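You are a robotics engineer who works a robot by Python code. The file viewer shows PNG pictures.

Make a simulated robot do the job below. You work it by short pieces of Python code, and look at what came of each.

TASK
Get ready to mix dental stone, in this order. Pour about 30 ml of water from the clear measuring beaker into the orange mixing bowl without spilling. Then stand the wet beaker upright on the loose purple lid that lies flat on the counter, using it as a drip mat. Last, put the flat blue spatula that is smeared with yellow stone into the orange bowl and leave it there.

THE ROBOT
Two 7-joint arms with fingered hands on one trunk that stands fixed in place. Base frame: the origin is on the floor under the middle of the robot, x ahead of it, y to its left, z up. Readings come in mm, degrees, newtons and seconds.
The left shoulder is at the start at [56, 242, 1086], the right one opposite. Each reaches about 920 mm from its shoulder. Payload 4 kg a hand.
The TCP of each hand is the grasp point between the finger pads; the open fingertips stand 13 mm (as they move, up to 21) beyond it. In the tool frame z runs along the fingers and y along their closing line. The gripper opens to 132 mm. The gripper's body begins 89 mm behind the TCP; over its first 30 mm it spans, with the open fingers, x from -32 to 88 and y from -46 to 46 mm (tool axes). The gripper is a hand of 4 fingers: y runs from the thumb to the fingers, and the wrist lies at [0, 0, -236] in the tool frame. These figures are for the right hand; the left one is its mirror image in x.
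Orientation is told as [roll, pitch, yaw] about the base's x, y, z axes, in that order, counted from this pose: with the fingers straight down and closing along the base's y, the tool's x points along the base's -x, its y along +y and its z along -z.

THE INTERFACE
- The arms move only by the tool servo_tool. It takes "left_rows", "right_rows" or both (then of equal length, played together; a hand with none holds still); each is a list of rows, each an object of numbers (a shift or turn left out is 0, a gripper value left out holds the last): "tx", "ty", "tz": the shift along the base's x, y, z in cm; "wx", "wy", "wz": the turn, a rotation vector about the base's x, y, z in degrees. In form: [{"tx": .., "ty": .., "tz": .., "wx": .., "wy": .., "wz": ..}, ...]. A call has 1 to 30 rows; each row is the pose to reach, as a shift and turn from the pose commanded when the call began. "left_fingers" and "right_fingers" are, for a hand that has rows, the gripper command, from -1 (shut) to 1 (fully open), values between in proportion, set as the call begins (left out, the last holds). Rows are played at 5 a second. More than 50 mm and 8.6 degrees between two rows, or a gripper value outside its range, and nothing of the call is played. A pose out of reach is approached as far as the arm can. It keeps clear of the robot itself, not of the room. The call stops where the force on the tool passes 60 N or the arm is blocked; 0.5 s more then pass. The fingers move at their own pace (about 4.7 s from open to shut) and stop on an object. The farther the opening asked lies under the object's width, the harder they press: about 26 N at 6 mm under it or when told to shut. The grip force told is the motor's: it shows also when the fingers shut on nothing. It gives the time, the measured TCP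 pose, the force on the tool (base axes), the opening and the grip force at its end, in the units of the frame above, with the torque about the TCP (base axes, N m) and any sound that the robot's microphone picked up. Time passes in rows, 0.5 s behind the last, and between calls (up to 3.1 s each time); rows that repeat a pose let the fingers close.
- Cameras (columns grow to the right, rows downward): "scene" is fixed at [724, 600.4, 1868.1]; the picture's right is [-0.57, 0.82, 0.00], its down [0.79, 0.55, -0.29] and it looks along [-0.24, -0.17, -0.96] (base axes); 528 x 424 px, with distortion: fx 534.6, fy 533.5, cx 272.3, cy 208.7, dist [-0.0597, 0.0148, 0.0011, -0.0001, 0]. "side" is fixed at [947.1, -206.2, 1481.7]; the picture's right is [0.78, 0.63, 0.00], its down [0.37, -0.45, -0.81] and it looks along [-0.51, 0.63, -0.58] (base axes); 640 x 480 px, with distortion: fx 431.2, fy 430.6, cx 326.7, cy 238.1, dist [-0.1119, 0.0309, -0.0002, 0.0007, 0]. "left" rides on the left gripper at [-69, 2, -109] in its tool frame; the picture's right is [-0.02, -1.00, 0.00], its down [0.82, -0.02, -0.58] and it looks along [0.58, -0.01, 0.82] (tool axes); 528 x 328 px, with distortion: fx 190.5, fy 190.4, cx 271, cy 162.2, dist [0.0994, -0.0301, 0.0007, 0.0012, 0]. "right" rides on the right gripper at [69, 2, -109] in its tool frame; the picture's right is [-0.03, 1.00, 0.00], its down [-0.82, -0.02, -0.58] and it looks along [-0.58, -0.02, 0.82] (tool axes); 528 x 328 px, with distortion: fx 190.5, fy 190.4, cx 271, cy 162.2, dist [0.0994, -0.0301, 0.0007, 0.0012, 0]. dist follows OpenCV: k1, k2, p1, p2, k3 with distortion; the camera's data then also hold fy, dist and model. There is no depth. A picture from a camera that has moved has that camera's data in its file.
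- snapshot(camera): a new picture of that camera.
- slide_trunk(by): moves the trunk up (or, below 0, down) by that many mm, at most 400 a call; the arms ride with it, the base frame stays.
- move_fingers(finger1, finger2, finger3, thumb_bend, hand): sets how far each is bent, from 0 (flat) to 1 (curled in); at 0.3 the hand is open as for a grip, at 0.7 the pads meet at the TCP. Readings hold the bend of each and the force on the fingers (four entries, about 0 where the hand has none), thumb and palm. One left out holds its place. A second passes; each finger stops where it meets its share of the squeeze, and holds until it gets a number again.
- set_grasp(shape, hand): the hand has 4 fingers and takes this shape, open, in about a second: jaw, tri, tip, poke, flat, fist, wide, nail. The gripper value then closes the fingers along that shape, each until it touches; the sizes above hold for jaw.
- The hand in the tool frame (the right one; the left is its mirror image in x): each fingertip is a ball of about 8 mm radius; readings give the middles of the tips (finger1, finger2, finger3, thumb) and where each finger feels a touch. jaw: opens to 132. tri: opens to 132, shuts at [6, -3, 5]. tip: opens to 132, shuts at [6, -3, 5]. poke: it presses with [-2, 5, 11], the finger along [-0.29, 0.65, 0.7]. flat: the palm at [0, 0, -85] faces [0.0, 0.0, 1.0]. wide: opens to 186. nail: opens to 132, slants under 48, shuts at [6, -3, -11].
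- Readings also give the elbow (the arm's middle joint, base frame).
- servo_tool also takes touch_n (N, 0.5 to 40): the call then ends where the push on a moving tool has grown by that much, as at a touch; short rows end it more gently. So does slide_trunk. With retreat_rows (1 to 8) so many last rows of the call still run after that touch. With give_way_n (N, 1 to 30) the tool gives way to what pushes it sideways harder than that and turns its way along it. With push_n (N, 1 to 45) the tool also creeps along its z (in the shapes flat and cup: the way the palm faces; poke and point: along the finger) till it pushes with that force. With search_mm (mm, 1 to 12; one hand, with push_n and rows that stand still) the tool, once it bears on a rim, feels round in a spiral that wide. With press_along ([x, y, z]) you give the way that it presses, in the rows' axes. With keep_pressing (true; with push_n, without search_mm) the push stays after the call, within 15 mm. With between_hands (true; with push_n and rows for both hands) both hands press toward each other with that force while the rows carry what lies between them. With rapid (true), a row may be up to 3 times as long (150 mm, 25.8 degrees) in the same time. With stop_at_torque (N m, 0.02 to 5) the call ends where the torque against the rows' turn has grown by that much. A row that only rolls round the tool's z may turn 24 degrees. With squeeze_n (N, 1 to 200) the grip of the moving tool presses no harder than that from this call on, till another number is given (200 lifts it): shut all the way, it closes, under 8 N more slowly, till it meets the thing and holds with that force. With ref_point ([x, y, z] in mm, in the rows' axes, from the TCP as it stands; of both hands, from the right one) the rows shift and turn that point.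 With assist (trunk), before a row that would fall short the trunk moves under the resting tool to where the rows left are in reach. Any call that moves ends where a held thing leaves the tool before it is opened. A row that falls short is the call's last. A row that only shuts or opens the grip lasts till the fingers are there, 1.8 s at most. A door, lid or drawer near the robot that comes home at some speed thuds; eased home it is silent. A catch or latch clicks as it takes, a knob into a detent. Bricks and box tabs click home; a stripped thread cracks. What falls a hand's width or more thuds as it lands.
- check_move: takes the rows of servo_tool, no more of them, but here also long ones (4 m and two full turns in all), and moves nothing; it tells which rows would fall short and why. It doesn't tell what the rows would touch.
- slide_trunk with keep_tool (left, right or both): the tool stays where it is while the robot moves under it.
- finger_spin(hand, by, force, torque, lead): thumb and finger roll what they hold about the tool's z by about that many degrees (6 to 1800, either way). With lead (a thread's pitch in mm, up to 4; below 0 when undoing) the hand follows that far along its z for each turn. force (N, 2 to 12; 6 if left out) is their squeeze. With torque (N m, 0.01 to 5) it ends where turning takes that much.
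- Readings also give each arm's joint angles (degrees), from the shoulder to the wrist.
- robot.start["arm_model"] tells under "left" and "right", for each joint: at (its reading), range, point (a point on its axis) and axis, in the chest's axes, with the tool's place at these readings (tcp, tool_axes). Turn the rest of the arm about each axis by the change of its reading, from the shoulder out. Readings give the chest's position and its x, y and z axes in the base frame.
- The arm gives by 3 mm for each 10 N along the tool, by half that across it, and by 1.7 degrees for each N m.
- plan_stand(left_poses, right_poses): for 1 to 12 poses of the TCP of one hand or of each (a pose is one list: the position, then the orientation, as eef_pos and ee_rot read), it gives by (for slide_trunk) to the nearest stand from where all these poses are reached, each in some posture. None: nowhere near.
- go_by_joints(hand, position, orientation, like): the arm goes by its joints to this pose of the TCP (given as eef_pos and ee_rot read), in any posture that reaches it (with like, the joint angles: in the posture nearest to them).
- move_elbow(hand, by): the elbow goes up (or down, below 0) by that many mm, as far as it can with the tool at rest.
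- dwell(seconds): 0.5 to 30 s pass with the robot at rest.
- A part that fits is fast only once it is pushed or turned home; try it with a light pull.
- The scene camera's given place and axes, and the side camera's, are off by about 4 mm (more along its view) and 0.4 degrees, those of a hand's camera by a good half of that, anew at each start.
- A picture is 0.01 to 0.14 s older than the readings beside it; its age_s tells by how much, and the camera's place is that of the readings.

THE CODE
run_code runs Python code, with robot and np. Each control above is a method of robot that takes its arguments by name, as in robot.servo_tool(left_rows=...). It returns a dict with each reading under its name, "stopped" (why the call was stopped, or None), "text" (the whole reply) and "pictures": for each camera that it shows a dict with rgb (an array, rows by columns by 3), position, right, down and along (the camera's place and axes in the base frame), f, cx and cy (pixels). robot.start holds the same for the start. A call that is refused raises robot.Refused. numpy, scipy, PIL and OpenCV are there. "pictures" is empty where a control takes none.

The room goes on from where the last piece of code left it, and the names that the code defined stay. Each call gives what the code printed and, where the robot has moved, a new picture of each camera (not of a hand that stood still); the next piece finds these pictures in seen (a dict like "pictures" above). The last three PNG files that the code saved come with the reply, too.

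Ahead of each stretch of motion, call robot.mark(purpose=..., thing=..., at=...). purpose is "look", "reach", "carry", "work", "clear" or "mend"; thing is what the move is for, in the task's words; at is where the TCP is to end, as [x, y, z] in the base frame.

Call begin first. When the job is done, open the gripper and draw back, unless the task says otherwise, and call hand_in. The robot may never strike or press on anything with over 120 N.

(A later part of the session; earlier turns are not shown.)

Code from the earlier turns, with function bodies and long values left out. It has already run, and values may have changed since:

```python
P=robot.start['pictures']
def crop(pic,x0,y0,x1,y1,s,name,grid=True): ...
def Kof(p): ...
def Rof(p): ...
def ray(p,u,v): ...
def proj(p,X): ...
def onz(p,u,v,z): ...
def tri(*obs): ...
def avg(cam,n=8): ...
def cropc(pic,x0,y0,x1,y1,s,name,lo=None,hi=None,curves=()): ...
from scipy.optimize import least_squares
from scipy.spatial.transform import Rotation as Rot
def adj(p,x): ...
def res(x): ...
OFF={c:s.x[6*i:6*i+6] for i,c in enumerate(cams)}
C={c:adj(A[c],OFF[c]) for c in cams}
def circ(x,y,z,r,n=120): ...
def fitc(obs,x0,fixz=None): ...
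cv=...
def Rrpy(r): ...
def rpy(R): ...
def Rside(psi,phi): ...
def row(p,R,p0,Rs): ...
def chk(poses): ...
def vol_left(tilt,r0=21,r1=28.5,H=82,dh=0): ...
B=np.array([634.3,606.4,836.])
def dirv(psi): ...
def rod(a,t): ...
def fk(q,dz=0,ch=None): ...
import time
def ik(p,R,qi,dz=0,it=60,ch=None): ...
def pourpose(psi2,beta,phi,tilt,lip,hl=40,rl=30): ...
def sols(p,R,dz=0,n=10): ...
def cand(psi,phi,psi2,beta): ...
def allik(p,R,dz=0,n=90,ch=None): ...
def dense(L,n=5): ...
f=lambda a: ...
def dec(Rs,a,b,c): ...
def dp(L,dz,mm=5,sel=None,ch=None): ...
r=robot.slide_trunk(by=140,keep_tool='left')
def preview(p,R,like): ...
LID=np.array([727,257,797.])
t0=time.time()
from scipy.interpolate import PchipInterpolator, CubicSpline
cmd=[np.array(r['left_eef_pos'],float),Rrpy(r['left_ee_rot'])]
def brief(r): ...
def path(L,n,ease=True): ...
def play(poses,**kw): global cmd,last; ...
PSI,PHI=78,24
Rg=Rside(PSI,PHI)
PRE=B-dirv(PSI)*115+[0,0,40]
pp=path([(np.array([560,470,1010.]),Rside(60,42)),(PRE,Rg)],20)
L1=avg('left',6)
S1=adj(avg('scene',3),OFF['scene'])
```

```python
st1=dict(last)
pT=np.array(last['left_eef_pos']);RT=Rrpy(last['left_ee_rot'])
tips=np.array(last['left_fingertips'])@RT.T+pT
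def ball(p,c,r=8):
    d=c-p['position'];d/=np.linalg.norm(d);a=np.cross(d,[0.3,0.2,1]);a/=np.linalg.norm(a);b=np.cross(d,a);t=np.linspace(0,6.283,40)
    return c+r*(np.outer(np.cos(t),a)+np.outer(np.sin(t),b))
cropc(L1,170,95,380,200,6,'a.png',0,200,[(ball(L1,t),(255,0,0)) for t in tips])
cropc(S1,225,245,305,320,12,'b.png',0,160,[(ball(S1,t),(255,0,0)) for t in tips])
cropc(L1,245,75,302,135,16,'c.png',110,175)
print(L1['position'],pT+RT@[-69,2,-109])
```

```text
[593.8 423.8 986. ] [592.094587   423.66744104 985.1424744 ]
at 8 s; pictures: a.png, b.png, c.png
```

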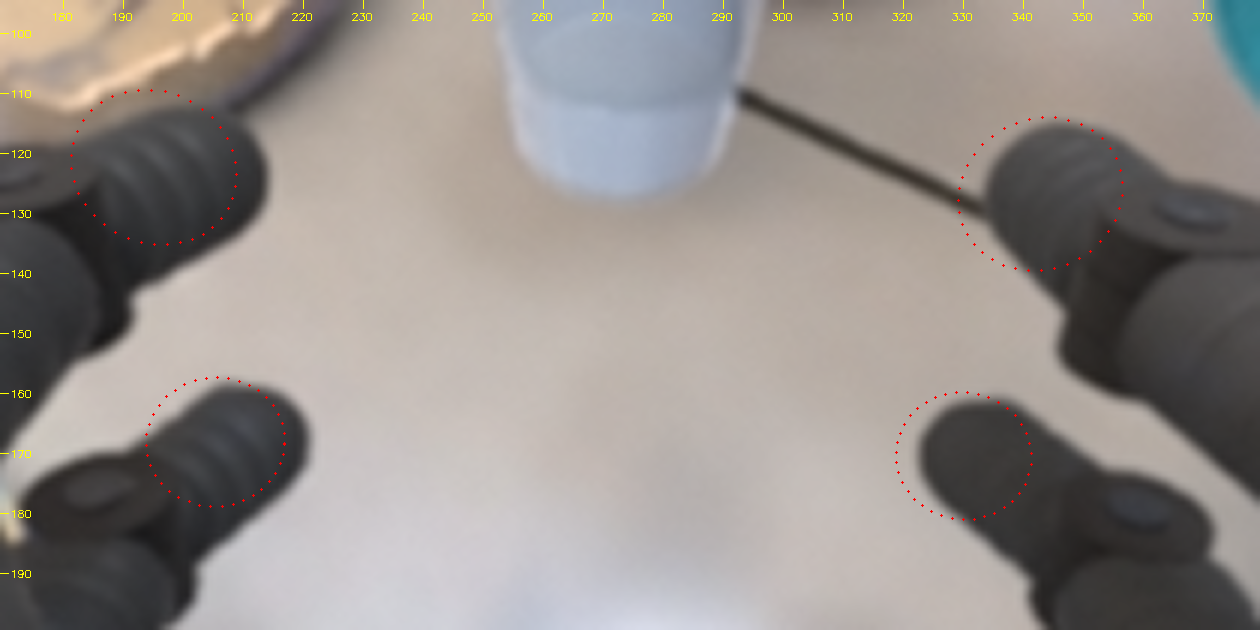

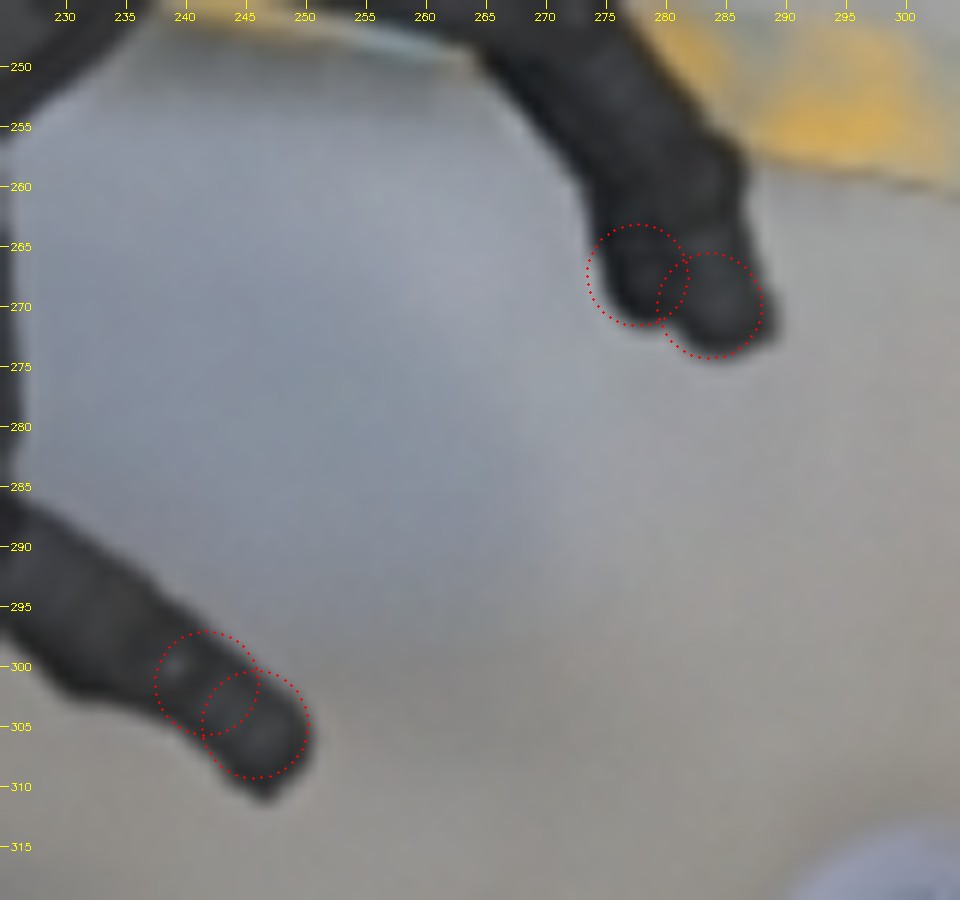

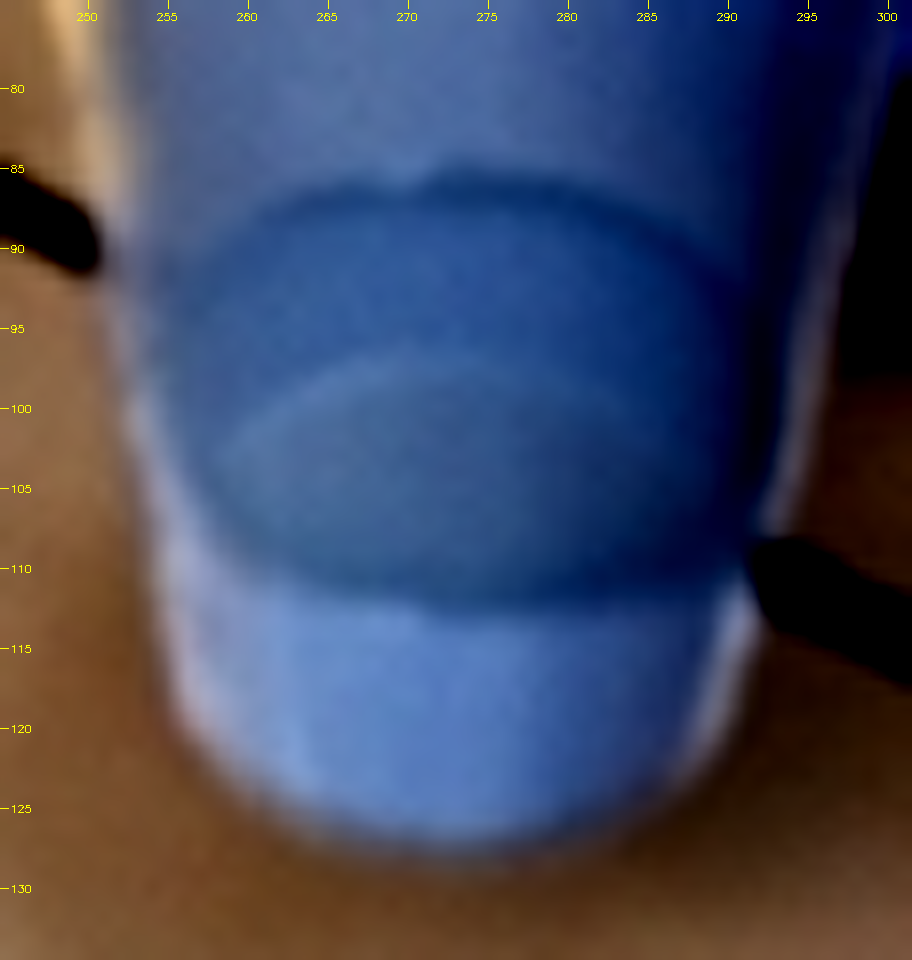

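```python
def hadj(p):
    q=dict(p); q['position']=np.array(p['position'])-2.8*np.array(p['right'])-0.5*np.array(p['down']); return q
L1a=hadj(L1)
def c9(x,y): return (230+x/9-.5,22+y/9-.5)
def c16(x,y): return (245+x/16-.5,75+y/16-.5)
rim=[c9(*a) for a in[(131,265),(410,94),(713,270),(440,446),(220,400),(620,405),(200,155),(620,148)]]
wat=[c16(*a) for a in[(141,370),(470,168),(771,400),(480,619),(250,208),(680,232),(230,545),(350,600),(700,590)]]
flo=[c16(*a) for a in[(215,450),(300,385),(440,355),(560,378),(650,430)]]
bot=[c16(*a) for a in[(180,740),(290,825),(450,853),(600,825),(705,745)]]
print(fitc([(L1a,rim),(C['scene'],[(286.8,330),(303,313.8),(319.5,330),(303,347),(292,318.5),(315,319)])],[634,606,878,30]))
def fitzr(p,L,xy,r=None):
    s=least_squares(lambda x:[np.linalg.norm(onz(p,u,v,x[0])[:2]-xy)-(x[1] if r is None else r) for u,v in L],[810,23]);return s.x.round(1),np.std(s.fun).round(2)
for xy in([634.5,606.4],[634.2,605],[633.8,603]):
    print(xy,'rim',fitzr(L1a,rim,xy),'water',fitzr(L1a,wat,xy),'floor',fitzr(L1a,flo,xy,22.3),'bot',fitzr(L1a,bot,xy),fitzr(L1a,bot,xy,23))
```

```text
(array([635.2, 606.4, 881.1,  30.3]), np.float64(0.77))
[634.5, 606.4] rim (array([881.2,  30.9]), np.float64(0.69)) water (array([825. ,  24.7]), np.float64(1.0)) floor (array([808.4,  23. ]), np.float64(0.5)) bot (array([800.5,  25.1]), np.float64(0.65)) (array([797.5,  23. ]), np.float64(0.92))
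[634.2, 605] rim (array([882. ,  30.7]), np.float64(0.67)) water (array([826.2,  24.5]), np.float64(1.0)) floor (array([809.6,  23. ]), np.float64(0.52)) bot (array([801.9,  24.9]), np.float64(0.67)) (array([799.2,  23. ]), np.float64(0.88))
[633.8, 603] rim (array([883.1,  30.3]), np.float64(0.62)) water (array([828. ,  24.2]), np.float64(0.99)) floor (array([811.3,  23. ]), np.float64(0.55)) bot (array([803.9,  24.6]), np.float64(0.7)) (array([801.6,  23. ]), np.float64(0.86))
at 8 s; pictures: none, as the robot has not moved
```

```python
s_=robot.snapshot(camera='left'); print(s_.get('left_eef_pos'),s_.get('left_ee_rot'))
ZC=796.5
G=np.array([634.6,606.4,837.5])-6*Rg[:,2]
robot.mark(purpose='reach',thing='clear measuring beaker',at=G.tolist())
play(path([(G-dirv(PSI)*50+[0,0,12],Rg),(G,Rg)],9));
```

```text
None None
stopped None
t 10.0
left_eef_pos [632.7, 598.4, 842.5]
left_ee_rot [0.1, -66.1, 78.1]
left_ft_force [0.1, -0.4, 0.3]
left_wrist_torque [-0.04, -0.04, 0.02]
left_width 80.6
left_gripper_force 0.0
left_finger forces [0.1, 0.0, 0.0, 0.1, 0.1, 0.1]
left_fingertips [[-18.1, 47.1, 6.5], [17.7, 46.8, 5.7], [18.0, -46.5, 6.3], [-17.9, -46.9, 5.5]]
left_joint angles [79.9, 32.8, -127.5, 49.8, -137.8, 75.0, 37.8]
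left_elbow [330.2, 413.2, 1140.1]
chest position [13.5, -1.7, 1227.4]
>> left joints allow a turn about the tool's z of: [210.0, -140.0]
cmd [633.5 601.  839.9] [  0. -66.  78.]
at 10 s; pictures: scene, left, side
```

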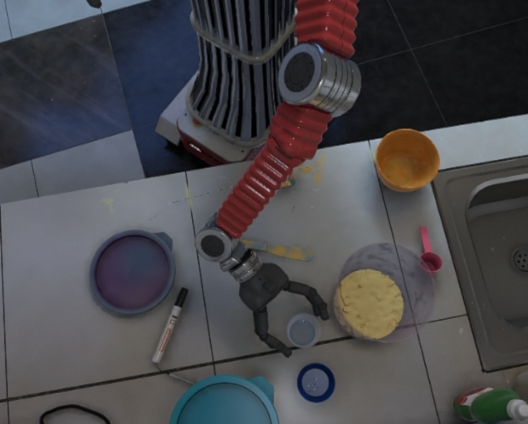

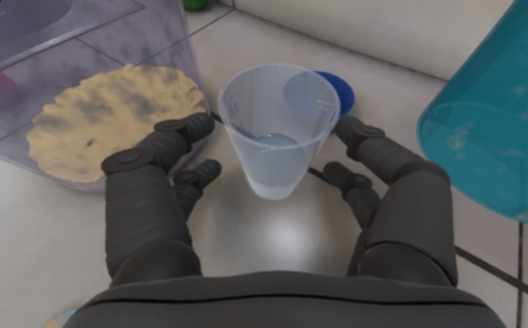

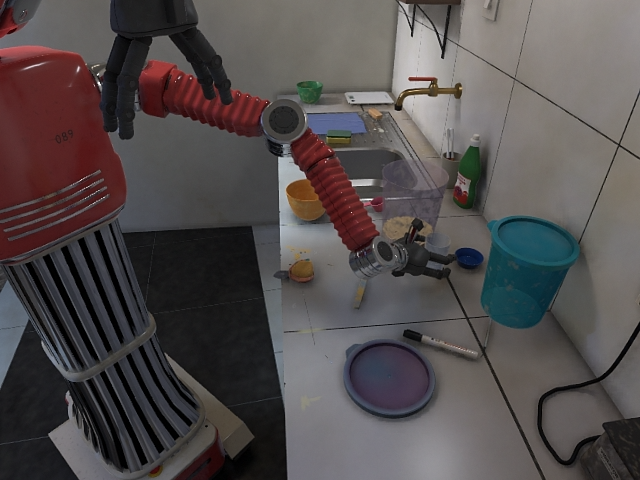

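```python
L2=hadj(avg('left',6))
p_,R_=np.array(robot.start['left_eef_pos']),Rrpy(robot.start['left_ee_rot'])
CAMp=R_.T@(P['left']['position']-p_);CAMR=Rof(P['left'])@R_
def toolof(raw):
    R=Rot.from_matrix(Rof(raw).T@CAMR).as_matrix(); return raw['position']-R@CAMp,R
a=toolof(robot.snapshot(camera='left')['pictures']['left']);print(a[0].round(1),rpy(a[1]).round(1))
cv=[(circ(634.8,606.4,881,30.5),(255,0,0)),(circ(634.8,606.4,825,24.5),(0,255,0)),(circ(634.8,606.4,808,23),(0,255,255)),(circ(634.8,606.4,796.5,23),(255,255,0))]
cropc(L2,205,55,355,205,7,'a.png',50,190)
cropc(L2,205,55,355,205,7,'b.png',50,190,cv)
```

```text
[633.8 598.7 841.7] [  0.2 -66.1  78. ]
at 10 s; pictures: a.png, b.png
```

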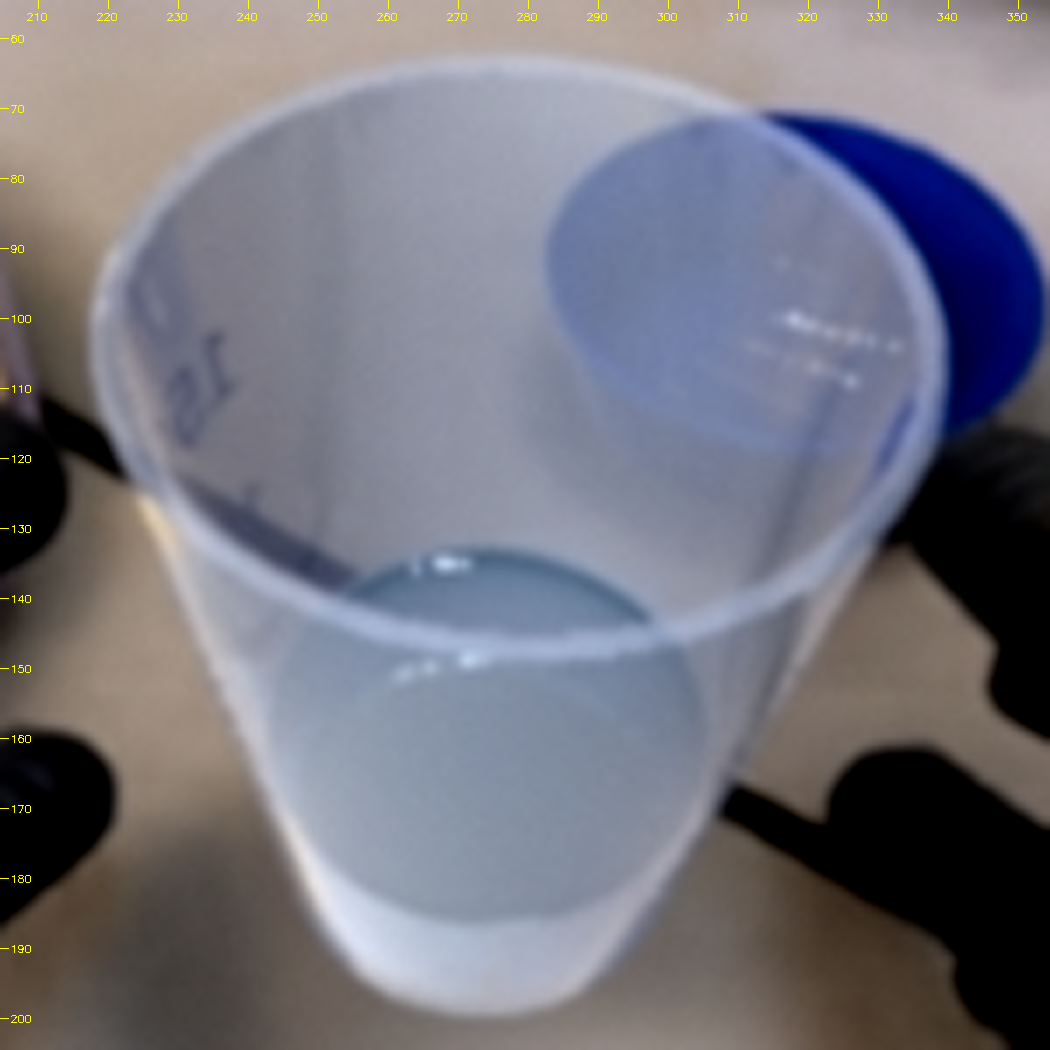

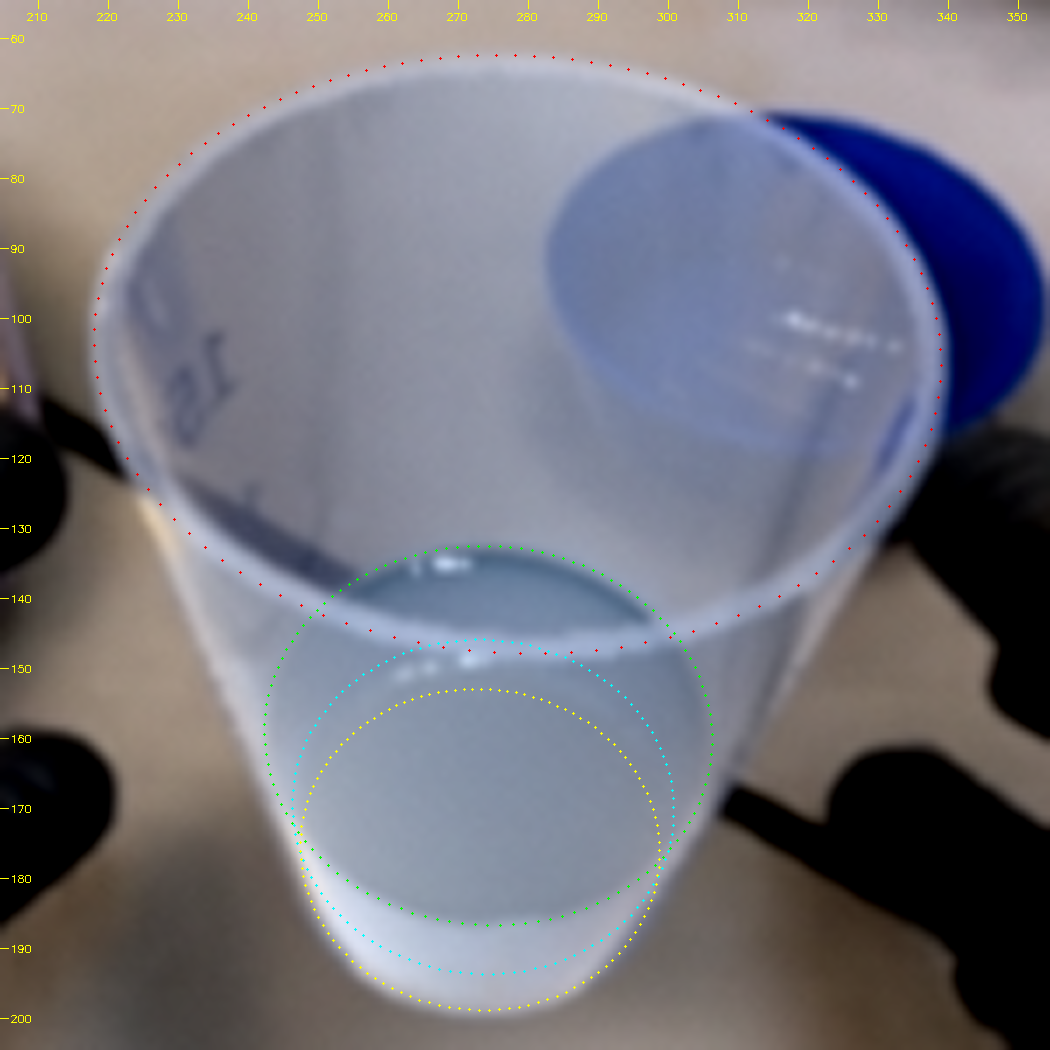

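```python
G2=G+dirv(PSI)*1.5
play([(G2,Rg)]*6,left_fingers=-1,squeeze_n=12);
print(last['text'])
```

```text
stopped None
t 11.7
left_eef_pos [632.7, 601.0, 842.4]
left_ee_rot [0.0, -66.1, 78.1]
left_ft_force [0.9, -0.3, -0.5]
left_wrist_torque [-0.01, -0.02, -0.01]
left_width 49.6
left_gripper_force 10.1
left_finger forces [1.2, 1.2, 2.3, 0.0, 0.5, 0.0]
left_fingertips [[-18.3, 34.1, 5.5], [18.0, 32.5, 5.9], [18.2, -31.0, 6.3], [-18.0, -34.3, 5.0]]
left_joint angles [79.9, 33.0, -127.5, 49.9, -137.9, 74.8, 37.8]
left_elbow [330.2, 413.2, 1140.1]
chest position [13.5, -1.6, 1227.4]
>> left_mean force: [-0.03, 0.0, 0.05]
>> left_touch: [[-18.7, 27.5, 4.2], [17.2, 25.3, 6.8], [17.3, -24.5, 6.7], [-17.5, -26.4, 1.5]]
>> left joints allow a turn about the tool's z of: [210.0, -140.0]
cmd [633.8 602.5 839.9] [ -0. -66.  78.]
t: 11.7
left_eef_pos: [632.7, 601.0, 842.4]
left_ee_rot: [0.0, -66.1, 78.1]
left_ft_force: [0.9, -0.3, -0.5]
left_mean force: [-0.03, 0.0, 0.05]
left_wrist_torque: [-0.01, -0.02, -0.01]
left_width: 49.6
left_gripper_force: 10.1
left_shape: jaw
left_bend: [0.54, 0.55, 0.56, 0.54]
left_finger forces: [1.2, 1.2, 2.3, 0.0, 0.5, 0.0]
left_fingertips: [[-18.3, 34.1, 5.5], [18.0, 32.5, 5.9], [18.2, -31.0, 6.3], [-18.0, -34.3, 5.0]]
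left_touch: [[-18.7, 27.5, 4.2], [17.2, 25.3, 6.8], [17.3, -24.5, 6.7], [-17.5, -26.4, 1.5]]
left_joint angles: [79.9, 33.0, -127.5, 49.9, -137.9, 74.8, 37.8]
left_elbow: [330.2, 413.2, 1140.1]
right_eef_pos: [465.3, 80.7, 1303.9]
right_ee_rot: [0.0, 0.1, 0.1]
right_ft_force: [1.2, 0.2, -0.2]
right_mean force: [-0.24, -0.04, -0.17]
right_wrist_torque: [0.03, 0.01, -0.01]
right_width: 131.8
right_gripper_force: 0.0
right_shape: jaw
right_bend: [0.3, 0.3, 0.3, 0.3]
right_finger forces: [0.0, 0.0, 0.0, 0.0, 0.0, 0.1]
right_fingertips: [[18.5, 73.5, 5.0], [-17.9, 74.4, 5.0], [-18.7, -74.1, 5.1], [17.0, -73.9, 4.6]]
right_joint angles: [119.6, -4.6, -73.3, 58.2, 107.3, -115.3, -19.3]
right_elbow: [340.1, -183.0, 1396.6]
left joints allow a turn about the tool's z of: [210.0, -140.0]
trunk travel left (down, up): [-454.0, 301.0]
chest position: [13.5, -1.6, 1227.4]
chest axes: [[0.9989, 0.0, -0.0465], [0.0, 1.0, -0.0001], [0.0465, 0.0001, 0.9989]]
at 12 s; pictures: scene, left, side
```

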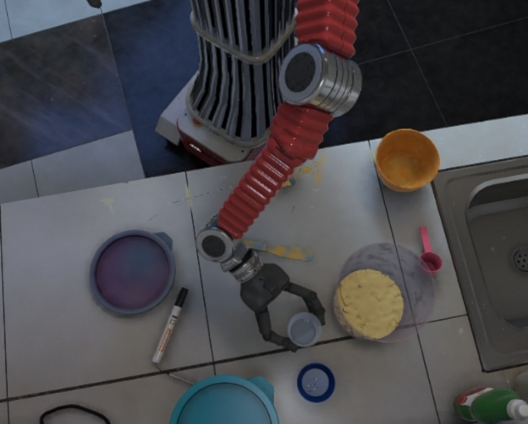

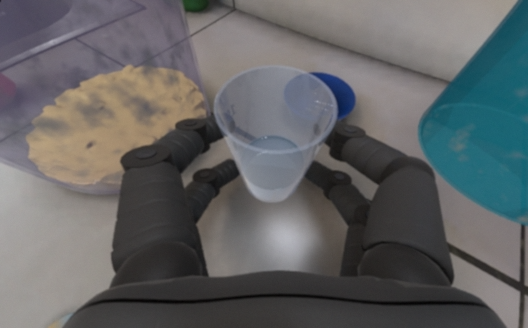

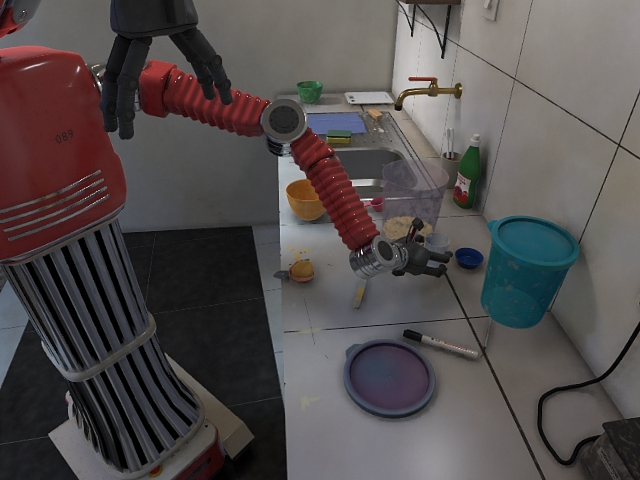

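```python
BOWL=np.array([237,591,883.]);PSI2=125
def pz(tilt,back,up): return pourpose(PSI2,0,PHI,tilt,BOWL-dirv(PSI2)*back+[0,0,up],hl=38.6,rl=36)
LIFT=[(G2+[0,-5,25],Rg),(np.array([600,535,915.]),Rside(82,PHI))]
CARRY=[(np.array([470,480,950.]),Rside(100,PHI+6)),pz(35,50,72),pz(55,14,42)]
print(chk(LIFT+CARRY+[pz(70,10,25),pz(95,10,15),pz(105,10,15),pz(55,14,42),pz(35,50,72)])['text'])
robot.mark(purpose='carry',thing='clear measuring beaker',at=CARRY[-1][0].tolist())
play(path(LIFT,9));
```

```text
every row is in reach
left fingertips at the last pose, as now bent (base frame): [[256.0, 503.0, 950.0], [275.0, 479.0, 931.0], [327.0, 515.0, 931.0], [312.0, 541.0, 951.0]]
stopped None
t 13.9
left_eef_pos [598.5, 533.2, 918.0]
left_ee_rot [0.9, -66.1, 81.3]
left_ft_force [-0.5, 1.3, -1.2]
left_wrist_torque [0.05, 0.0, 0.0]
left_width 45.8
left_gripper_force 11.6
left_finger forces [11.1, 10.8, 9.9, 0.0, 11.2, 0.0]
left_fingertips [[-18.2, 33.3, 4.7], [17.1, 31.0, 4.9], [18.0, -29.5, 4.9], [-17.7, -30.4, 5.2]]
left_joint angles [90.9, 37.6, -126.1, 73.5, -135.8, 94.4, 42.2]
left_elbow [327.7, 441.1, 1200.2]
chest position [13.6, -1.6, 1227.4]
>> left_touch: [[-17.7, 27.8, 4.1], [17.5, 26.2, 7.0], [18.6, -23.4, 5.2], [-17.9, -25.9, 2.2]]
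>> left joints allow a turn about the tool's z of: [220.0, -140.0]
cmd [600. 535. 915.] [  0. -66.  82.]
at 14 s; pictures: scene, left, side
```

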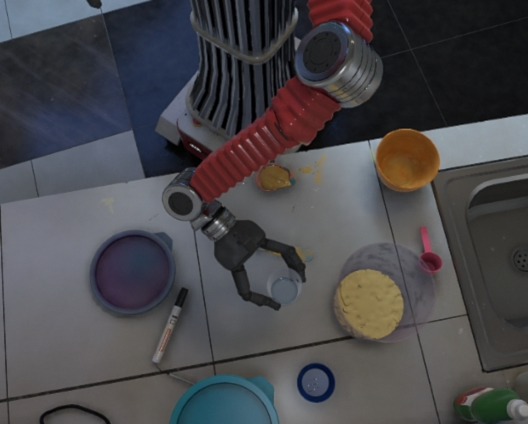

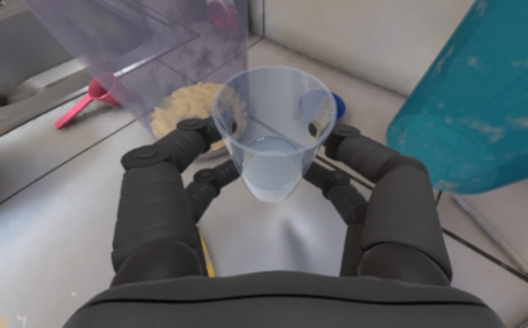

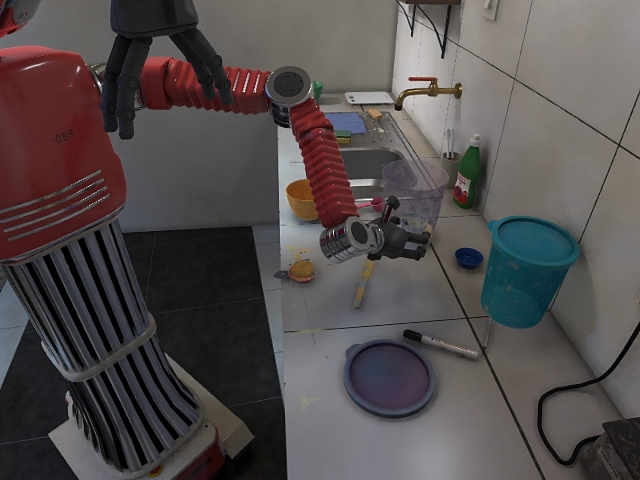

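```python
Tg=np.array([632.7,601,842.4])
BK=np.concatenate([circ(634.8,606.4,z,23+7.5*(z-796.5)/84.5,36) for z in np.linspace(796.5,881,15)]); BKt=(BK-Tg)@Rg
def clear(pp):
    rimc=circ(*BOWL,64.3);o=[]
    for p,R in pp:
        X=BKt@R.T+p;F=np.array(last['left_fingertips'])@R.T+p
        o.append((round(min(np.linalg.norm(X[:,None]-rimc,axis=2).min(),np.linalg.norm(F[:,None]-rimc,axis=2).min()-9)),round(np.linalg.norm(np.r_[X,F][:,:2]-[513,683],axis=1).min()-83)))
    return o
CARRY=[(np.array([470,480,955.]),Rside(100,PHI+5)),pz(33,55,85),pz(50,14,54)]
pp=path(CARRY,24);print(clear(pp));c_=chk(pp+[pz(70,10,28),pz(100,10,18)]);print(c_['text'])
if 'every row' in c_['text']: play(pp)
```

```text
[(261, 54), (256, 55), (247, 56), (236, 58), (224, 63), (211, 69), (198, 75), (185, 81), (171, 86), (154, 90), (136, 97), (118, 105), (101, 115), (85, 126), (72, 137), (60, 148), (51, 157), (45, 164), (39, 168), (31, 169), (24, 169), (19, 168), (16, 167), (15, 166)]
every row is in reach
left fingertips at the last pose, as now bent (base frame): [[226.0, 547.0, 931.0], [245.0, 524.0, 951.0], [294.0, 558.0, 951.0], [279.0, 584.0, 931.0]]
stopped None
t 19.8
left_eef_pos [273.3, 534.7, 940.6]
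left_ee_rot [0.0, -16.5, 125.2]
left_ft_force [1.0, 0.3, 0.8]
left_wrist_torque [0.0, 0.02, -0.02]
left_width 46.7
left_gripper_force 11.9
left_finger forces [11.3, 10.8, 9.9, 0.0, 12.0, 0.0]
left_fingertips [[-18.2, 33.3, 4.7], [17.1, 31.0, 4.9], [18.0, -29.5, 4.9], [-19.1, -29.1, 5.2]]
left_joint angles [108.4, 99.3, -114.7, 124.5, -105.2, 98.4, 61.1]
left_elbow [10.0, 595.8, 1206.2]
chest position [12.4, 0.2, 1228.3]
>> left_touch: [[-17.7, 28.3, 3.9], [17.1, 25.3, 6.2], [18.0, -23.5, 6.3], [-18.5, -26.4, 3.1]]
>> left joints allow a turn about the tool's z of: [230.0, -110.0]
cmd [275.3 536.4 939.8] [  0. -16. 125.]
at 20 s; pictures: scene, left, side
```

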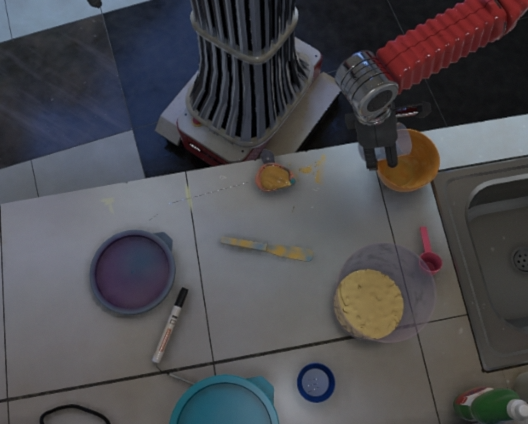

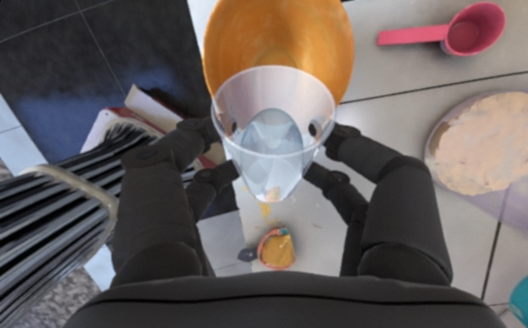

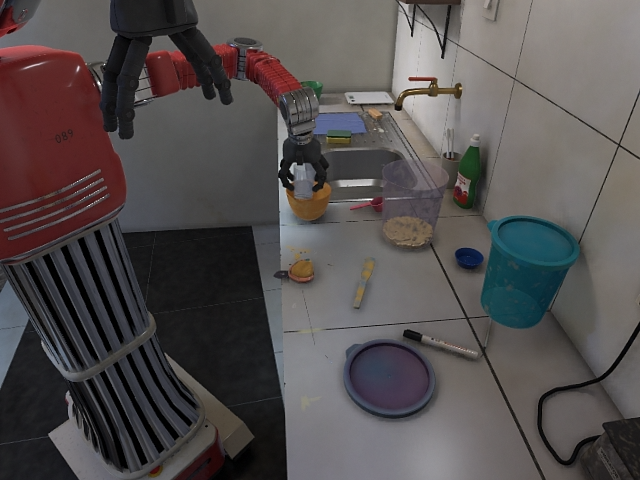

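```python
raw=avg('left',6);L3=hadj(raw);pT,RT=toolof(raw);print(pT.round(1),rpy(RT).round(1))
def b2w(X,pT,RT): return ((X+[634.2,606.4,796.5]-Tg)@Rg)@RT.T+pT
def rin(h): return 21.4+(28.9-21.4)*h/84.5
def water_curve(V,floor,pT,RT):
    g=np.mgrid[-30:30:.6,-30:30:.6,floor+.3:84.5:.6].reshape(3,-1).T;g=g[np.hypot(g[:,0],g[:,1])<rin(g[:,2])]
    z=np.sort(b2w(g,pT,RT)[:,2])[int(V*1000/.216)]
    S=np.concatenate([circ(0,0,h,rin(h),200) for h in np.arange(floor,84.5,.4)]+[circ(0,0,floor,r_,150) for r_ in np.arange(1,rin(floor),.5)])
    W=b2w(S,pT,RT);return W[abs(W[:,2]-z)<.1]
cv=[(b2w(circ(0,0,84.5,30.5),pT,RT),(255,0,0)),(water_curve(31,8.5,pT,RT),(0,160,0)),(water_curve(42,2,pT,RT),(0,0,255)),(circ(*BOWL,64.3),(0,255,255))]
cropc(L3,205,55,355,210,7,'a.png',80,255)
cropc(L3,190,0,370,210,5,'b.png',50,255,cv)
```

```text
[274.4 535.9 942.5] [ 1.000e-01 -1.640e+01  1.251e+02]
at 20 s; pictures: a.png, b.png
```

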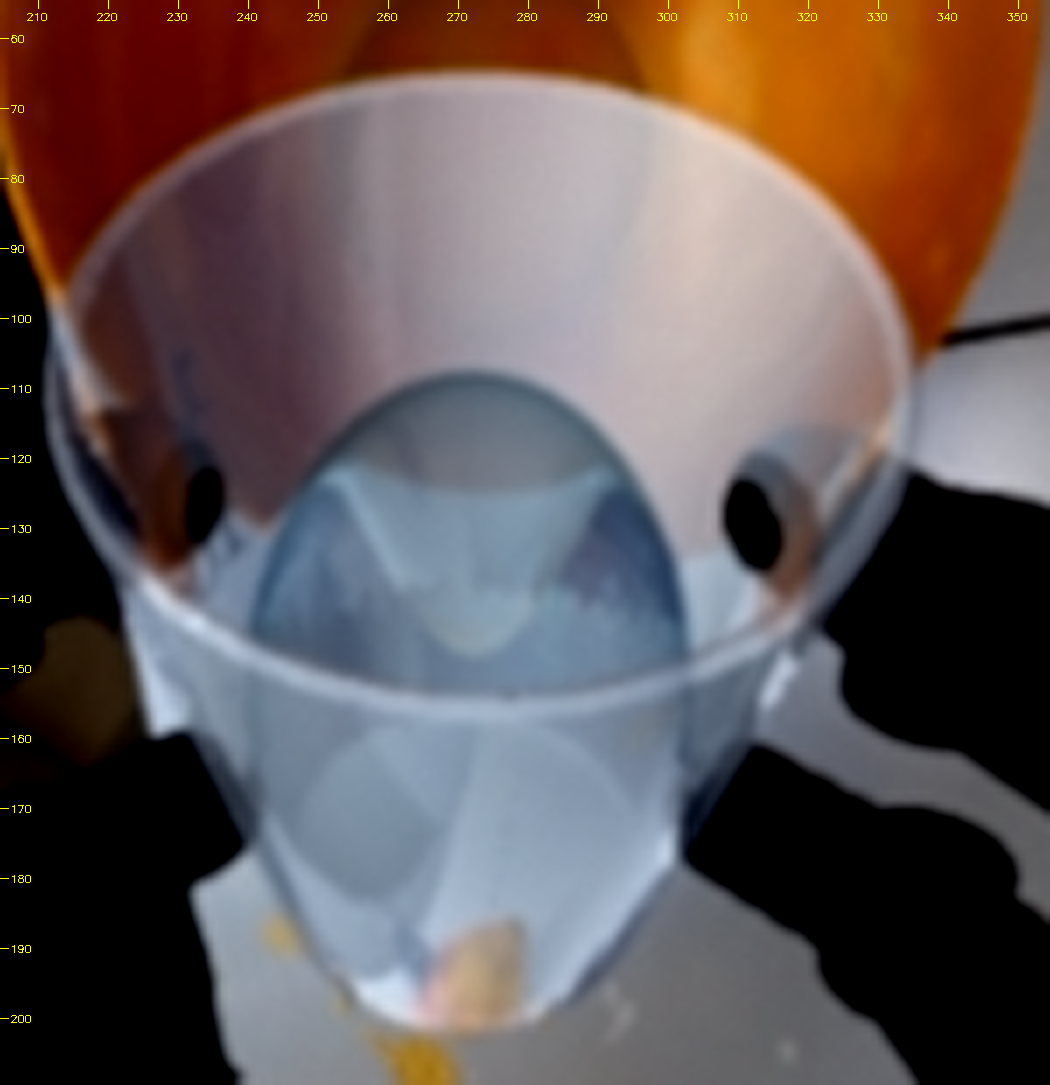

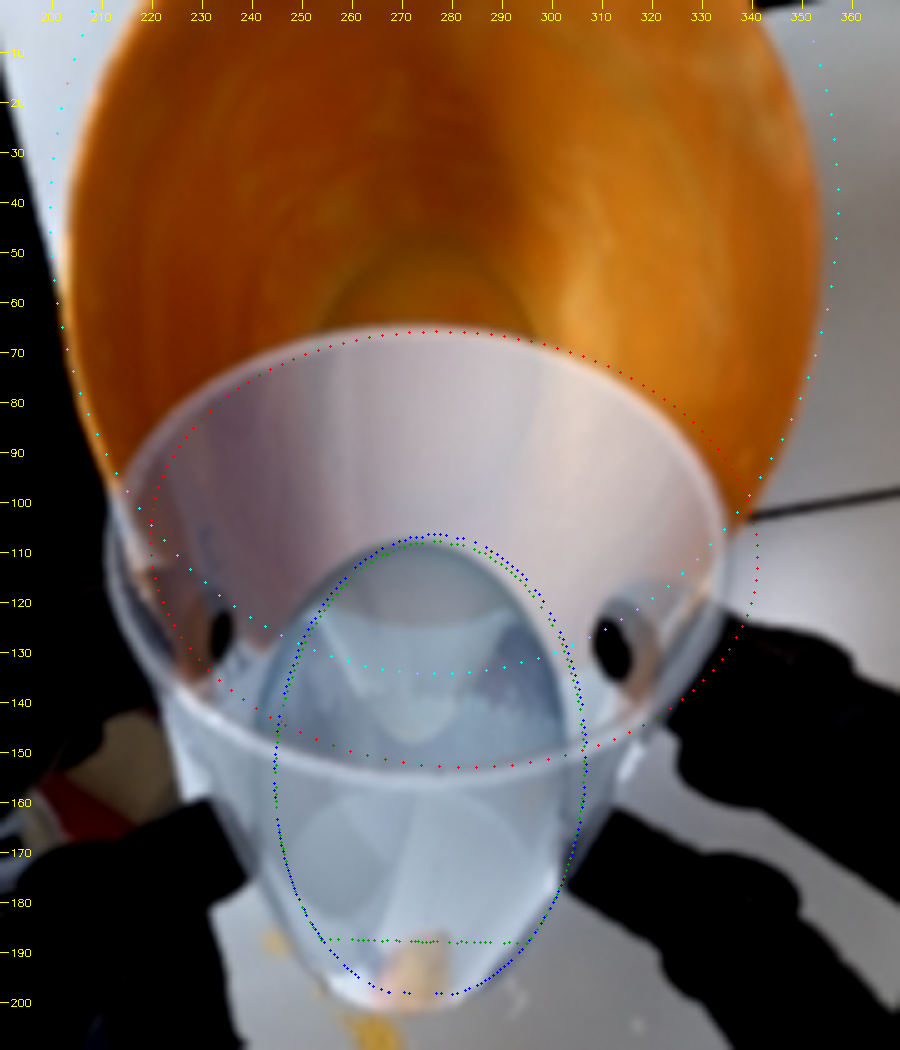

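```python
def c7(x,y): return (205+x/7-.5,55+y/7-.5)
rim3=[c7(*a) for a in[(45,385),(480,68),(917,400),(490,718),(150,185),(800,185),(150,605),(800,632),(300,686),(680,691)]]
wat3=[c7(*a) for a in[(475,368),(370,412),(310,482),(268,570),(249,650),(250,750),(580,408),(640,485),(675,570),(688,650),(686,740),(290,890),(345,985),(575,995),(640,915)]]
bot3=[c7(*a) for a in[(465,1033),(390,1018),(540,1020)]]
def inhand(x):
    Rb=Rg.T@Rot.from_rotvec(np.radians([x[3],x[4],0])).as_matrix(); ob=(np.array([634.2,606.4,838.5])+x[:3]-Tg)@Rg-Rb@[0,0,42]
    return ob,Rb
def bpose(x,pT,RT):
    ob,Rb=inhand(x); return RT@ob+pT,RT@Rb
def rr(x):
    o,R=bpose(x,pT,RT);r=[]
    for L,h,rad in((rim3,84.5,30.5),(bot3,0,23.2)):
        for u,v in L:
            a,d=ray(L3,u,v);a=R.T@(a-o);d=R.T@d;q=a+d*(h-a[2])/d[2];r.append((np.hypot(*q[:2])-rad)/.3)
    for u,v in wat3:
        q=R.T@(onz(L3,u,v,x[5])-o);r.append((np.hypot(*q[:2])-(x[6]+(28.9-x[6])*q[2]/84.5))/.4)
    return r+[x[2]/1.,x[3]/3,x[4]/3]
s=least_squares(rr,[0,0,0,0,0,920,21.4]);print(s.x.round(2),np.round(s.fun,1));XH=s.x.copy()
o,R=bpose(XH,pT,RT);print('tilt',np.degrees(np.arccos(R[2,2])),'axis level',(XH[5]-o[2])/R[2,2])
def volume(o,R,z,r0,floor=2):
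    h=np.linspace(floor,84.5,800);r=r0+(28.9-r0)*h/84.5;c=R[2,2];s_=np.sqrt(1-c*c)
    q=np.clip((o[2]+h*c-z)/s_/r,-1,1);return np.trapezoid(r*r*(np.arccos(q)-q*np.sqrt(1-q*q)),h)/1000
print([volume(o,R,XH[5],XH[6],fl) for fl in(1.5,2,3,4)])
wat2=[c7(*a) for a in[(480,547),(400,563),(570,565),(640,612),(268,715),(708,735),(485,925),(350,880),(620,885),(290,810)]]
print(fitzr(L2,wat2,[634.8,606.4]))
cropc(L3,235,145,310,210,14,'a.png',130,240)
```

```text
[-3.3800e+00 -1.0600e+00  1.4800e+00  1.2700e+00 -7.5000e-01  9.2694e+02
  2.2530e+01] [ 0.1  2.4 -0.7 -0.6 -0.8 -1.7  0.6  1.5 -0.4  0.6 -0.3 -0.2  0.1  1.6
  0.4 -0.4 -0.5 -0.2 -1.   1.3  0.2 -0.3 -1.1 -1.9 -1.6  1.7  1.5  0.5
  1.5  0.4 -0.3]
tilt 48.154497831581224 axis level 25.377752481062036
[np.float64(43.76799940923444), np.float64(42.96979034907006), np.float64(41.37854049389146), np.float64(39.79742762129931)]
(array([824.8,  24.1]), np.float64(0.32))
at 20 s; pictures: a.png
```

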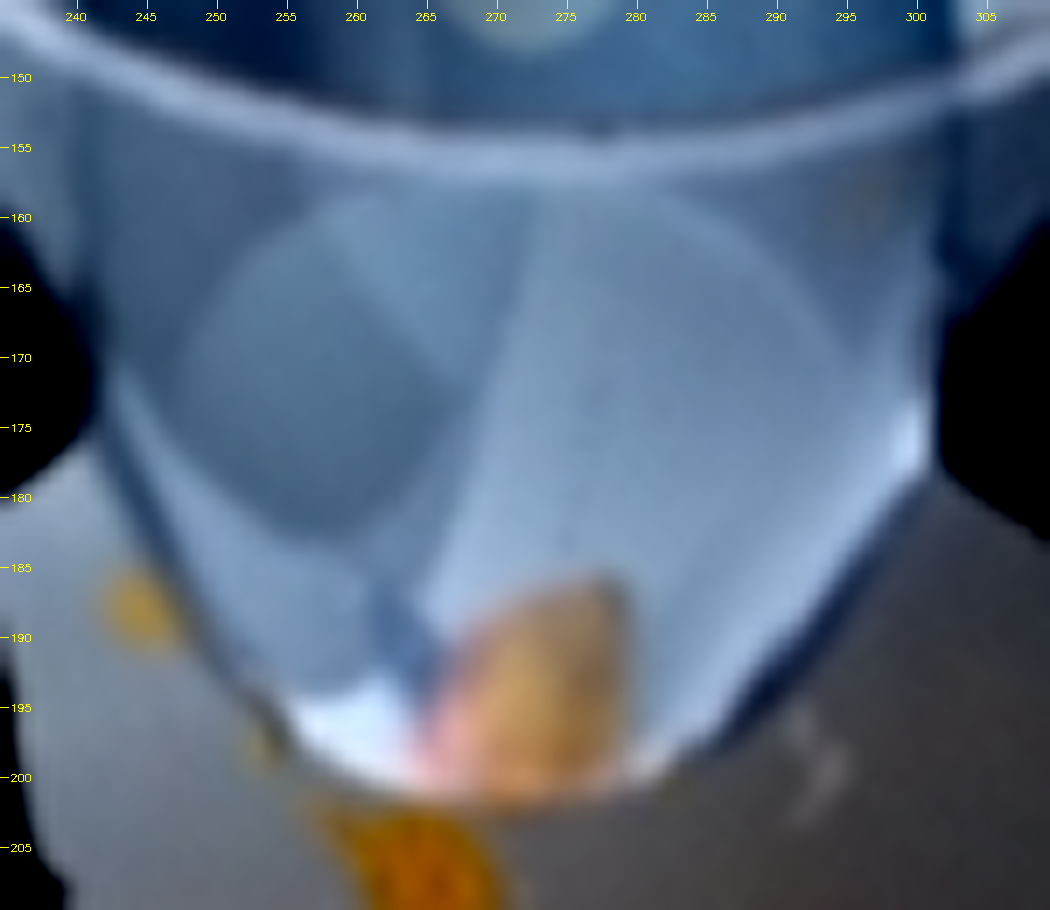

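```python
def c5(x,y): return (190+x/5-.5,y/5-.5)
bw=[c5(*a) for a in[(137,2),(85,110),(66,250),(80,390),(112,485),(752,2),(803,110),(821,230),(800,400),(742,520)]]
bf=fitc([(C['scene'],[(405,128),(439.3,160),(428,136.5),(430,180),(408,187.5),(385,136),(385,177)]),(L3,bw)],[237,591,883,63]);print(bf)
BOWL=bf[0][:3].copy()
ob,Rb=inhand(XH);LIPt=ob+Rb@(dirv(78)*29.5+[0,0,84.5]);print(LIPt)
BKt=np.concatenate([circ(0,0,h,23+7.5*h/84.5,36) for h in np.linspace(0,84.5,15)])@Rb.T+ob
def pz(tilt,fwd,up):
    R=Rside(PSI2,PHI+tilt); return BOWL+dirv(PSI2)*fwd+[0,0,up]-R@LIPt,R
for t in range(62,86,2):
    p,R=pz(t,20,25);o,Rw=bpose(XH,p,R);print(t,[round(volume(o,Rw,BOWL[2]+25.6+dh,22.2),1) for dh in(0,1,2,3)])
pp=path([(pz(63,15,41)),(pz(68,22,35)),pz(75,22,28)],14);print(clear(pp));print(chk(pp+[pz(85,22,22)])['text'])
```

```text
(array([238.1, 589.1, 882.7,  63.1]), np.float64(1.61))
[-50.39934523   3.09594356  12.92324429]
62 [np.float64(61.4), np.float64(65.3), np.float64(69.3), np.float64(73.4)]
64 [np.float64(54.6), np.float64(58.5), np.float64(62.5), np.float64(66.5)]
66 [np.float64(47.9), np.float64(51.7), np.float64(55.6), np.float64(59.6)]
68 [np.float64(41.4), np.float64(45.1), np.float64(48.9), np.float64(52.9)]
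70 [np.float64(35.2), np.float64(38.7), np.float64(42.4), np.float64(46.3)]
72 [np.float64(29.2), np.float64(32.7), np.float64(36.2), np.float64(39.9)]
74 [np.float64(23.7), np.float64(26.9), np.float64(30.3), np.float64(33.8)]
76 [np.float64(18.5), np.float64(21.5), np.float64(24.7), np.float64(28.0)]
78 [np.float64(13.7), np.float64(16.5), np.float64(19.5), np.float64(22.6)]
80 [np.float64(9.4), np.float64(11.9), np.float64(14.6), np.float64(17.6)]
82 [np.float64(5.6), np.float64(7.8), np.float64(10.3), np.float64(13.0)]
84 [np.float64(2.6), np.float64(4.3), np.float64(6.5), np.float64(8.9)]
[(15, 166), (13, 166), (12, 165), (10, 165), (8, 165), (7, 165), (7, 165), (8, 165), (9, 166), (10, 166), (10, 166), (11, 166), (11, 166), (11, 166)]
every row is in reach
left fingertips at the last pose, as now bent (base frame): [[216.0, 566.0, 924.0], [238.0, 540.0, 936.0], [287.0, 574.0, 936.0], [267.0, 603.0, 924.0]]
at 20 s; pictures: scene, side
```

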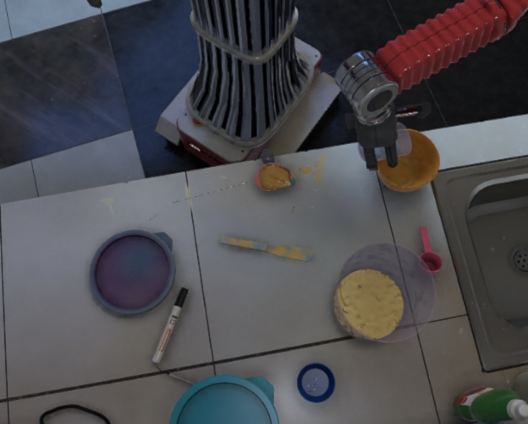

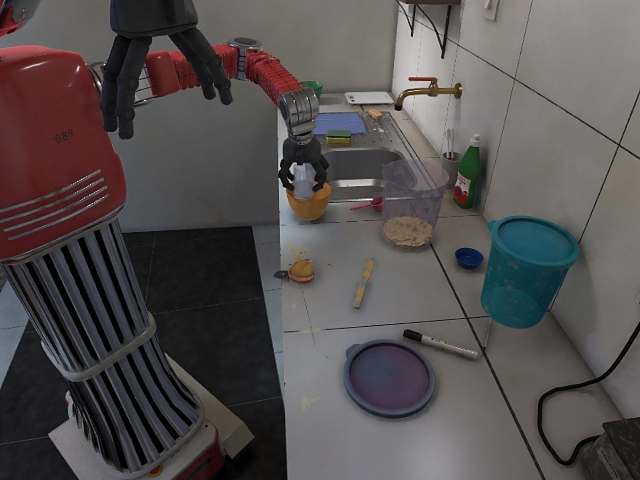

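```python
pp=path([(pz(63,14,45)),(pz(68,20,38)),pz(76,21,29)],16);print(clear(pp))
robot.mark(purpose='work',thing='pour water from the beaker into the orange mixing bowl',at=pp[-1][0].tolist())
play(pp)
pic=last['pictures'].get('left')
if pic: cropc(pic,190,0,370,210,5,'a.png',50,255)
```

```text
[(15, 166), (14, 166), (13, 165), (12, 165), (11, 165), (10, 165), (10, 165), (11, 165), (11, 165), (11, 165), (11, 166), (12, 166), (12, 166), (13, 166), (13, 166), (13, 166)]
stopped None
t 23.3
left_eef_pos [255.0, 568.4, 934.8]
left_ee_rot [-0.1, 9.6, 125.1]
left_ft_force [1.3, 0.3, 0.2]
left_wrist_torque [-0.02, 0.01, -0.02]
left_width 46.7
left_gripper_force 12.6
left_finger forces [11.3, 10.8, 9.9, 0.1, 12.0, 0.0]
left_fingertips [[-18.2, 33.3, 4.7], [17.1, 31.0, 4.9], [18.0, -29.5, 4.9], [-19.1, -29.1, 5.2]]
left_joint angles [116.4, 118.4, -113.5, 115.8, -93.1, 87.2, 34.5]
left_elbow [-94.4, 565.4, 1159.4]
chest position [12.2, 0.1, 1228.3]
>> left_touch: [[-17.2, 27.9, 4.3], [16.8, 25.7, 5.2], [18.7, -24.2, 5.4], [-17.5, -26.1, 3.1]]
>> left joints allow a turn about the tool's z of: [200.0, -140.0]
cmd [255.8 569.3 933.2] [  0.  10. 125.]
at 24 s; pictures: scene, left, side
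```

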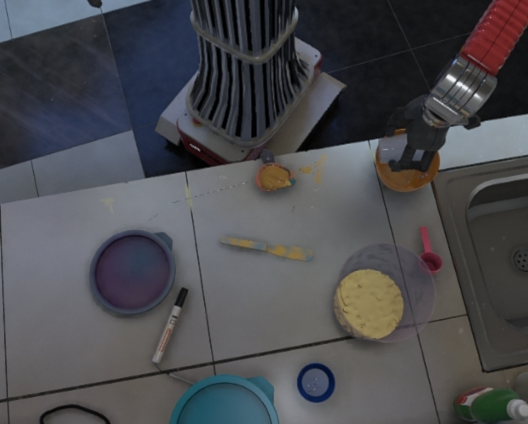

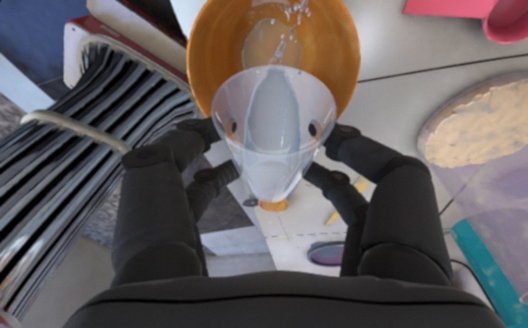

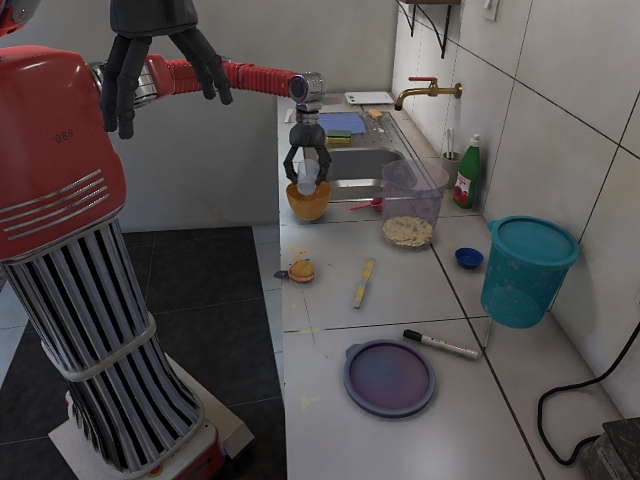

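```python
cropc(seen['left'],180,0,370,210,5,'a.png',50,255)
raw=avg('left',1);L4=hadj(raw);pT,RT=toolof(raw);print(pT.round(1),rpy(RT).round(1))
cropc(L4,180,0,370,210,5,'b.png',50,255)
cropc(L4,205,55,355,210,7,'c.png',80,230)
```

```text
[255.  569.  934.9] [ -0.2   9.5 124.9]
at 27 s; pictures: a.png, b.png, c.png
```

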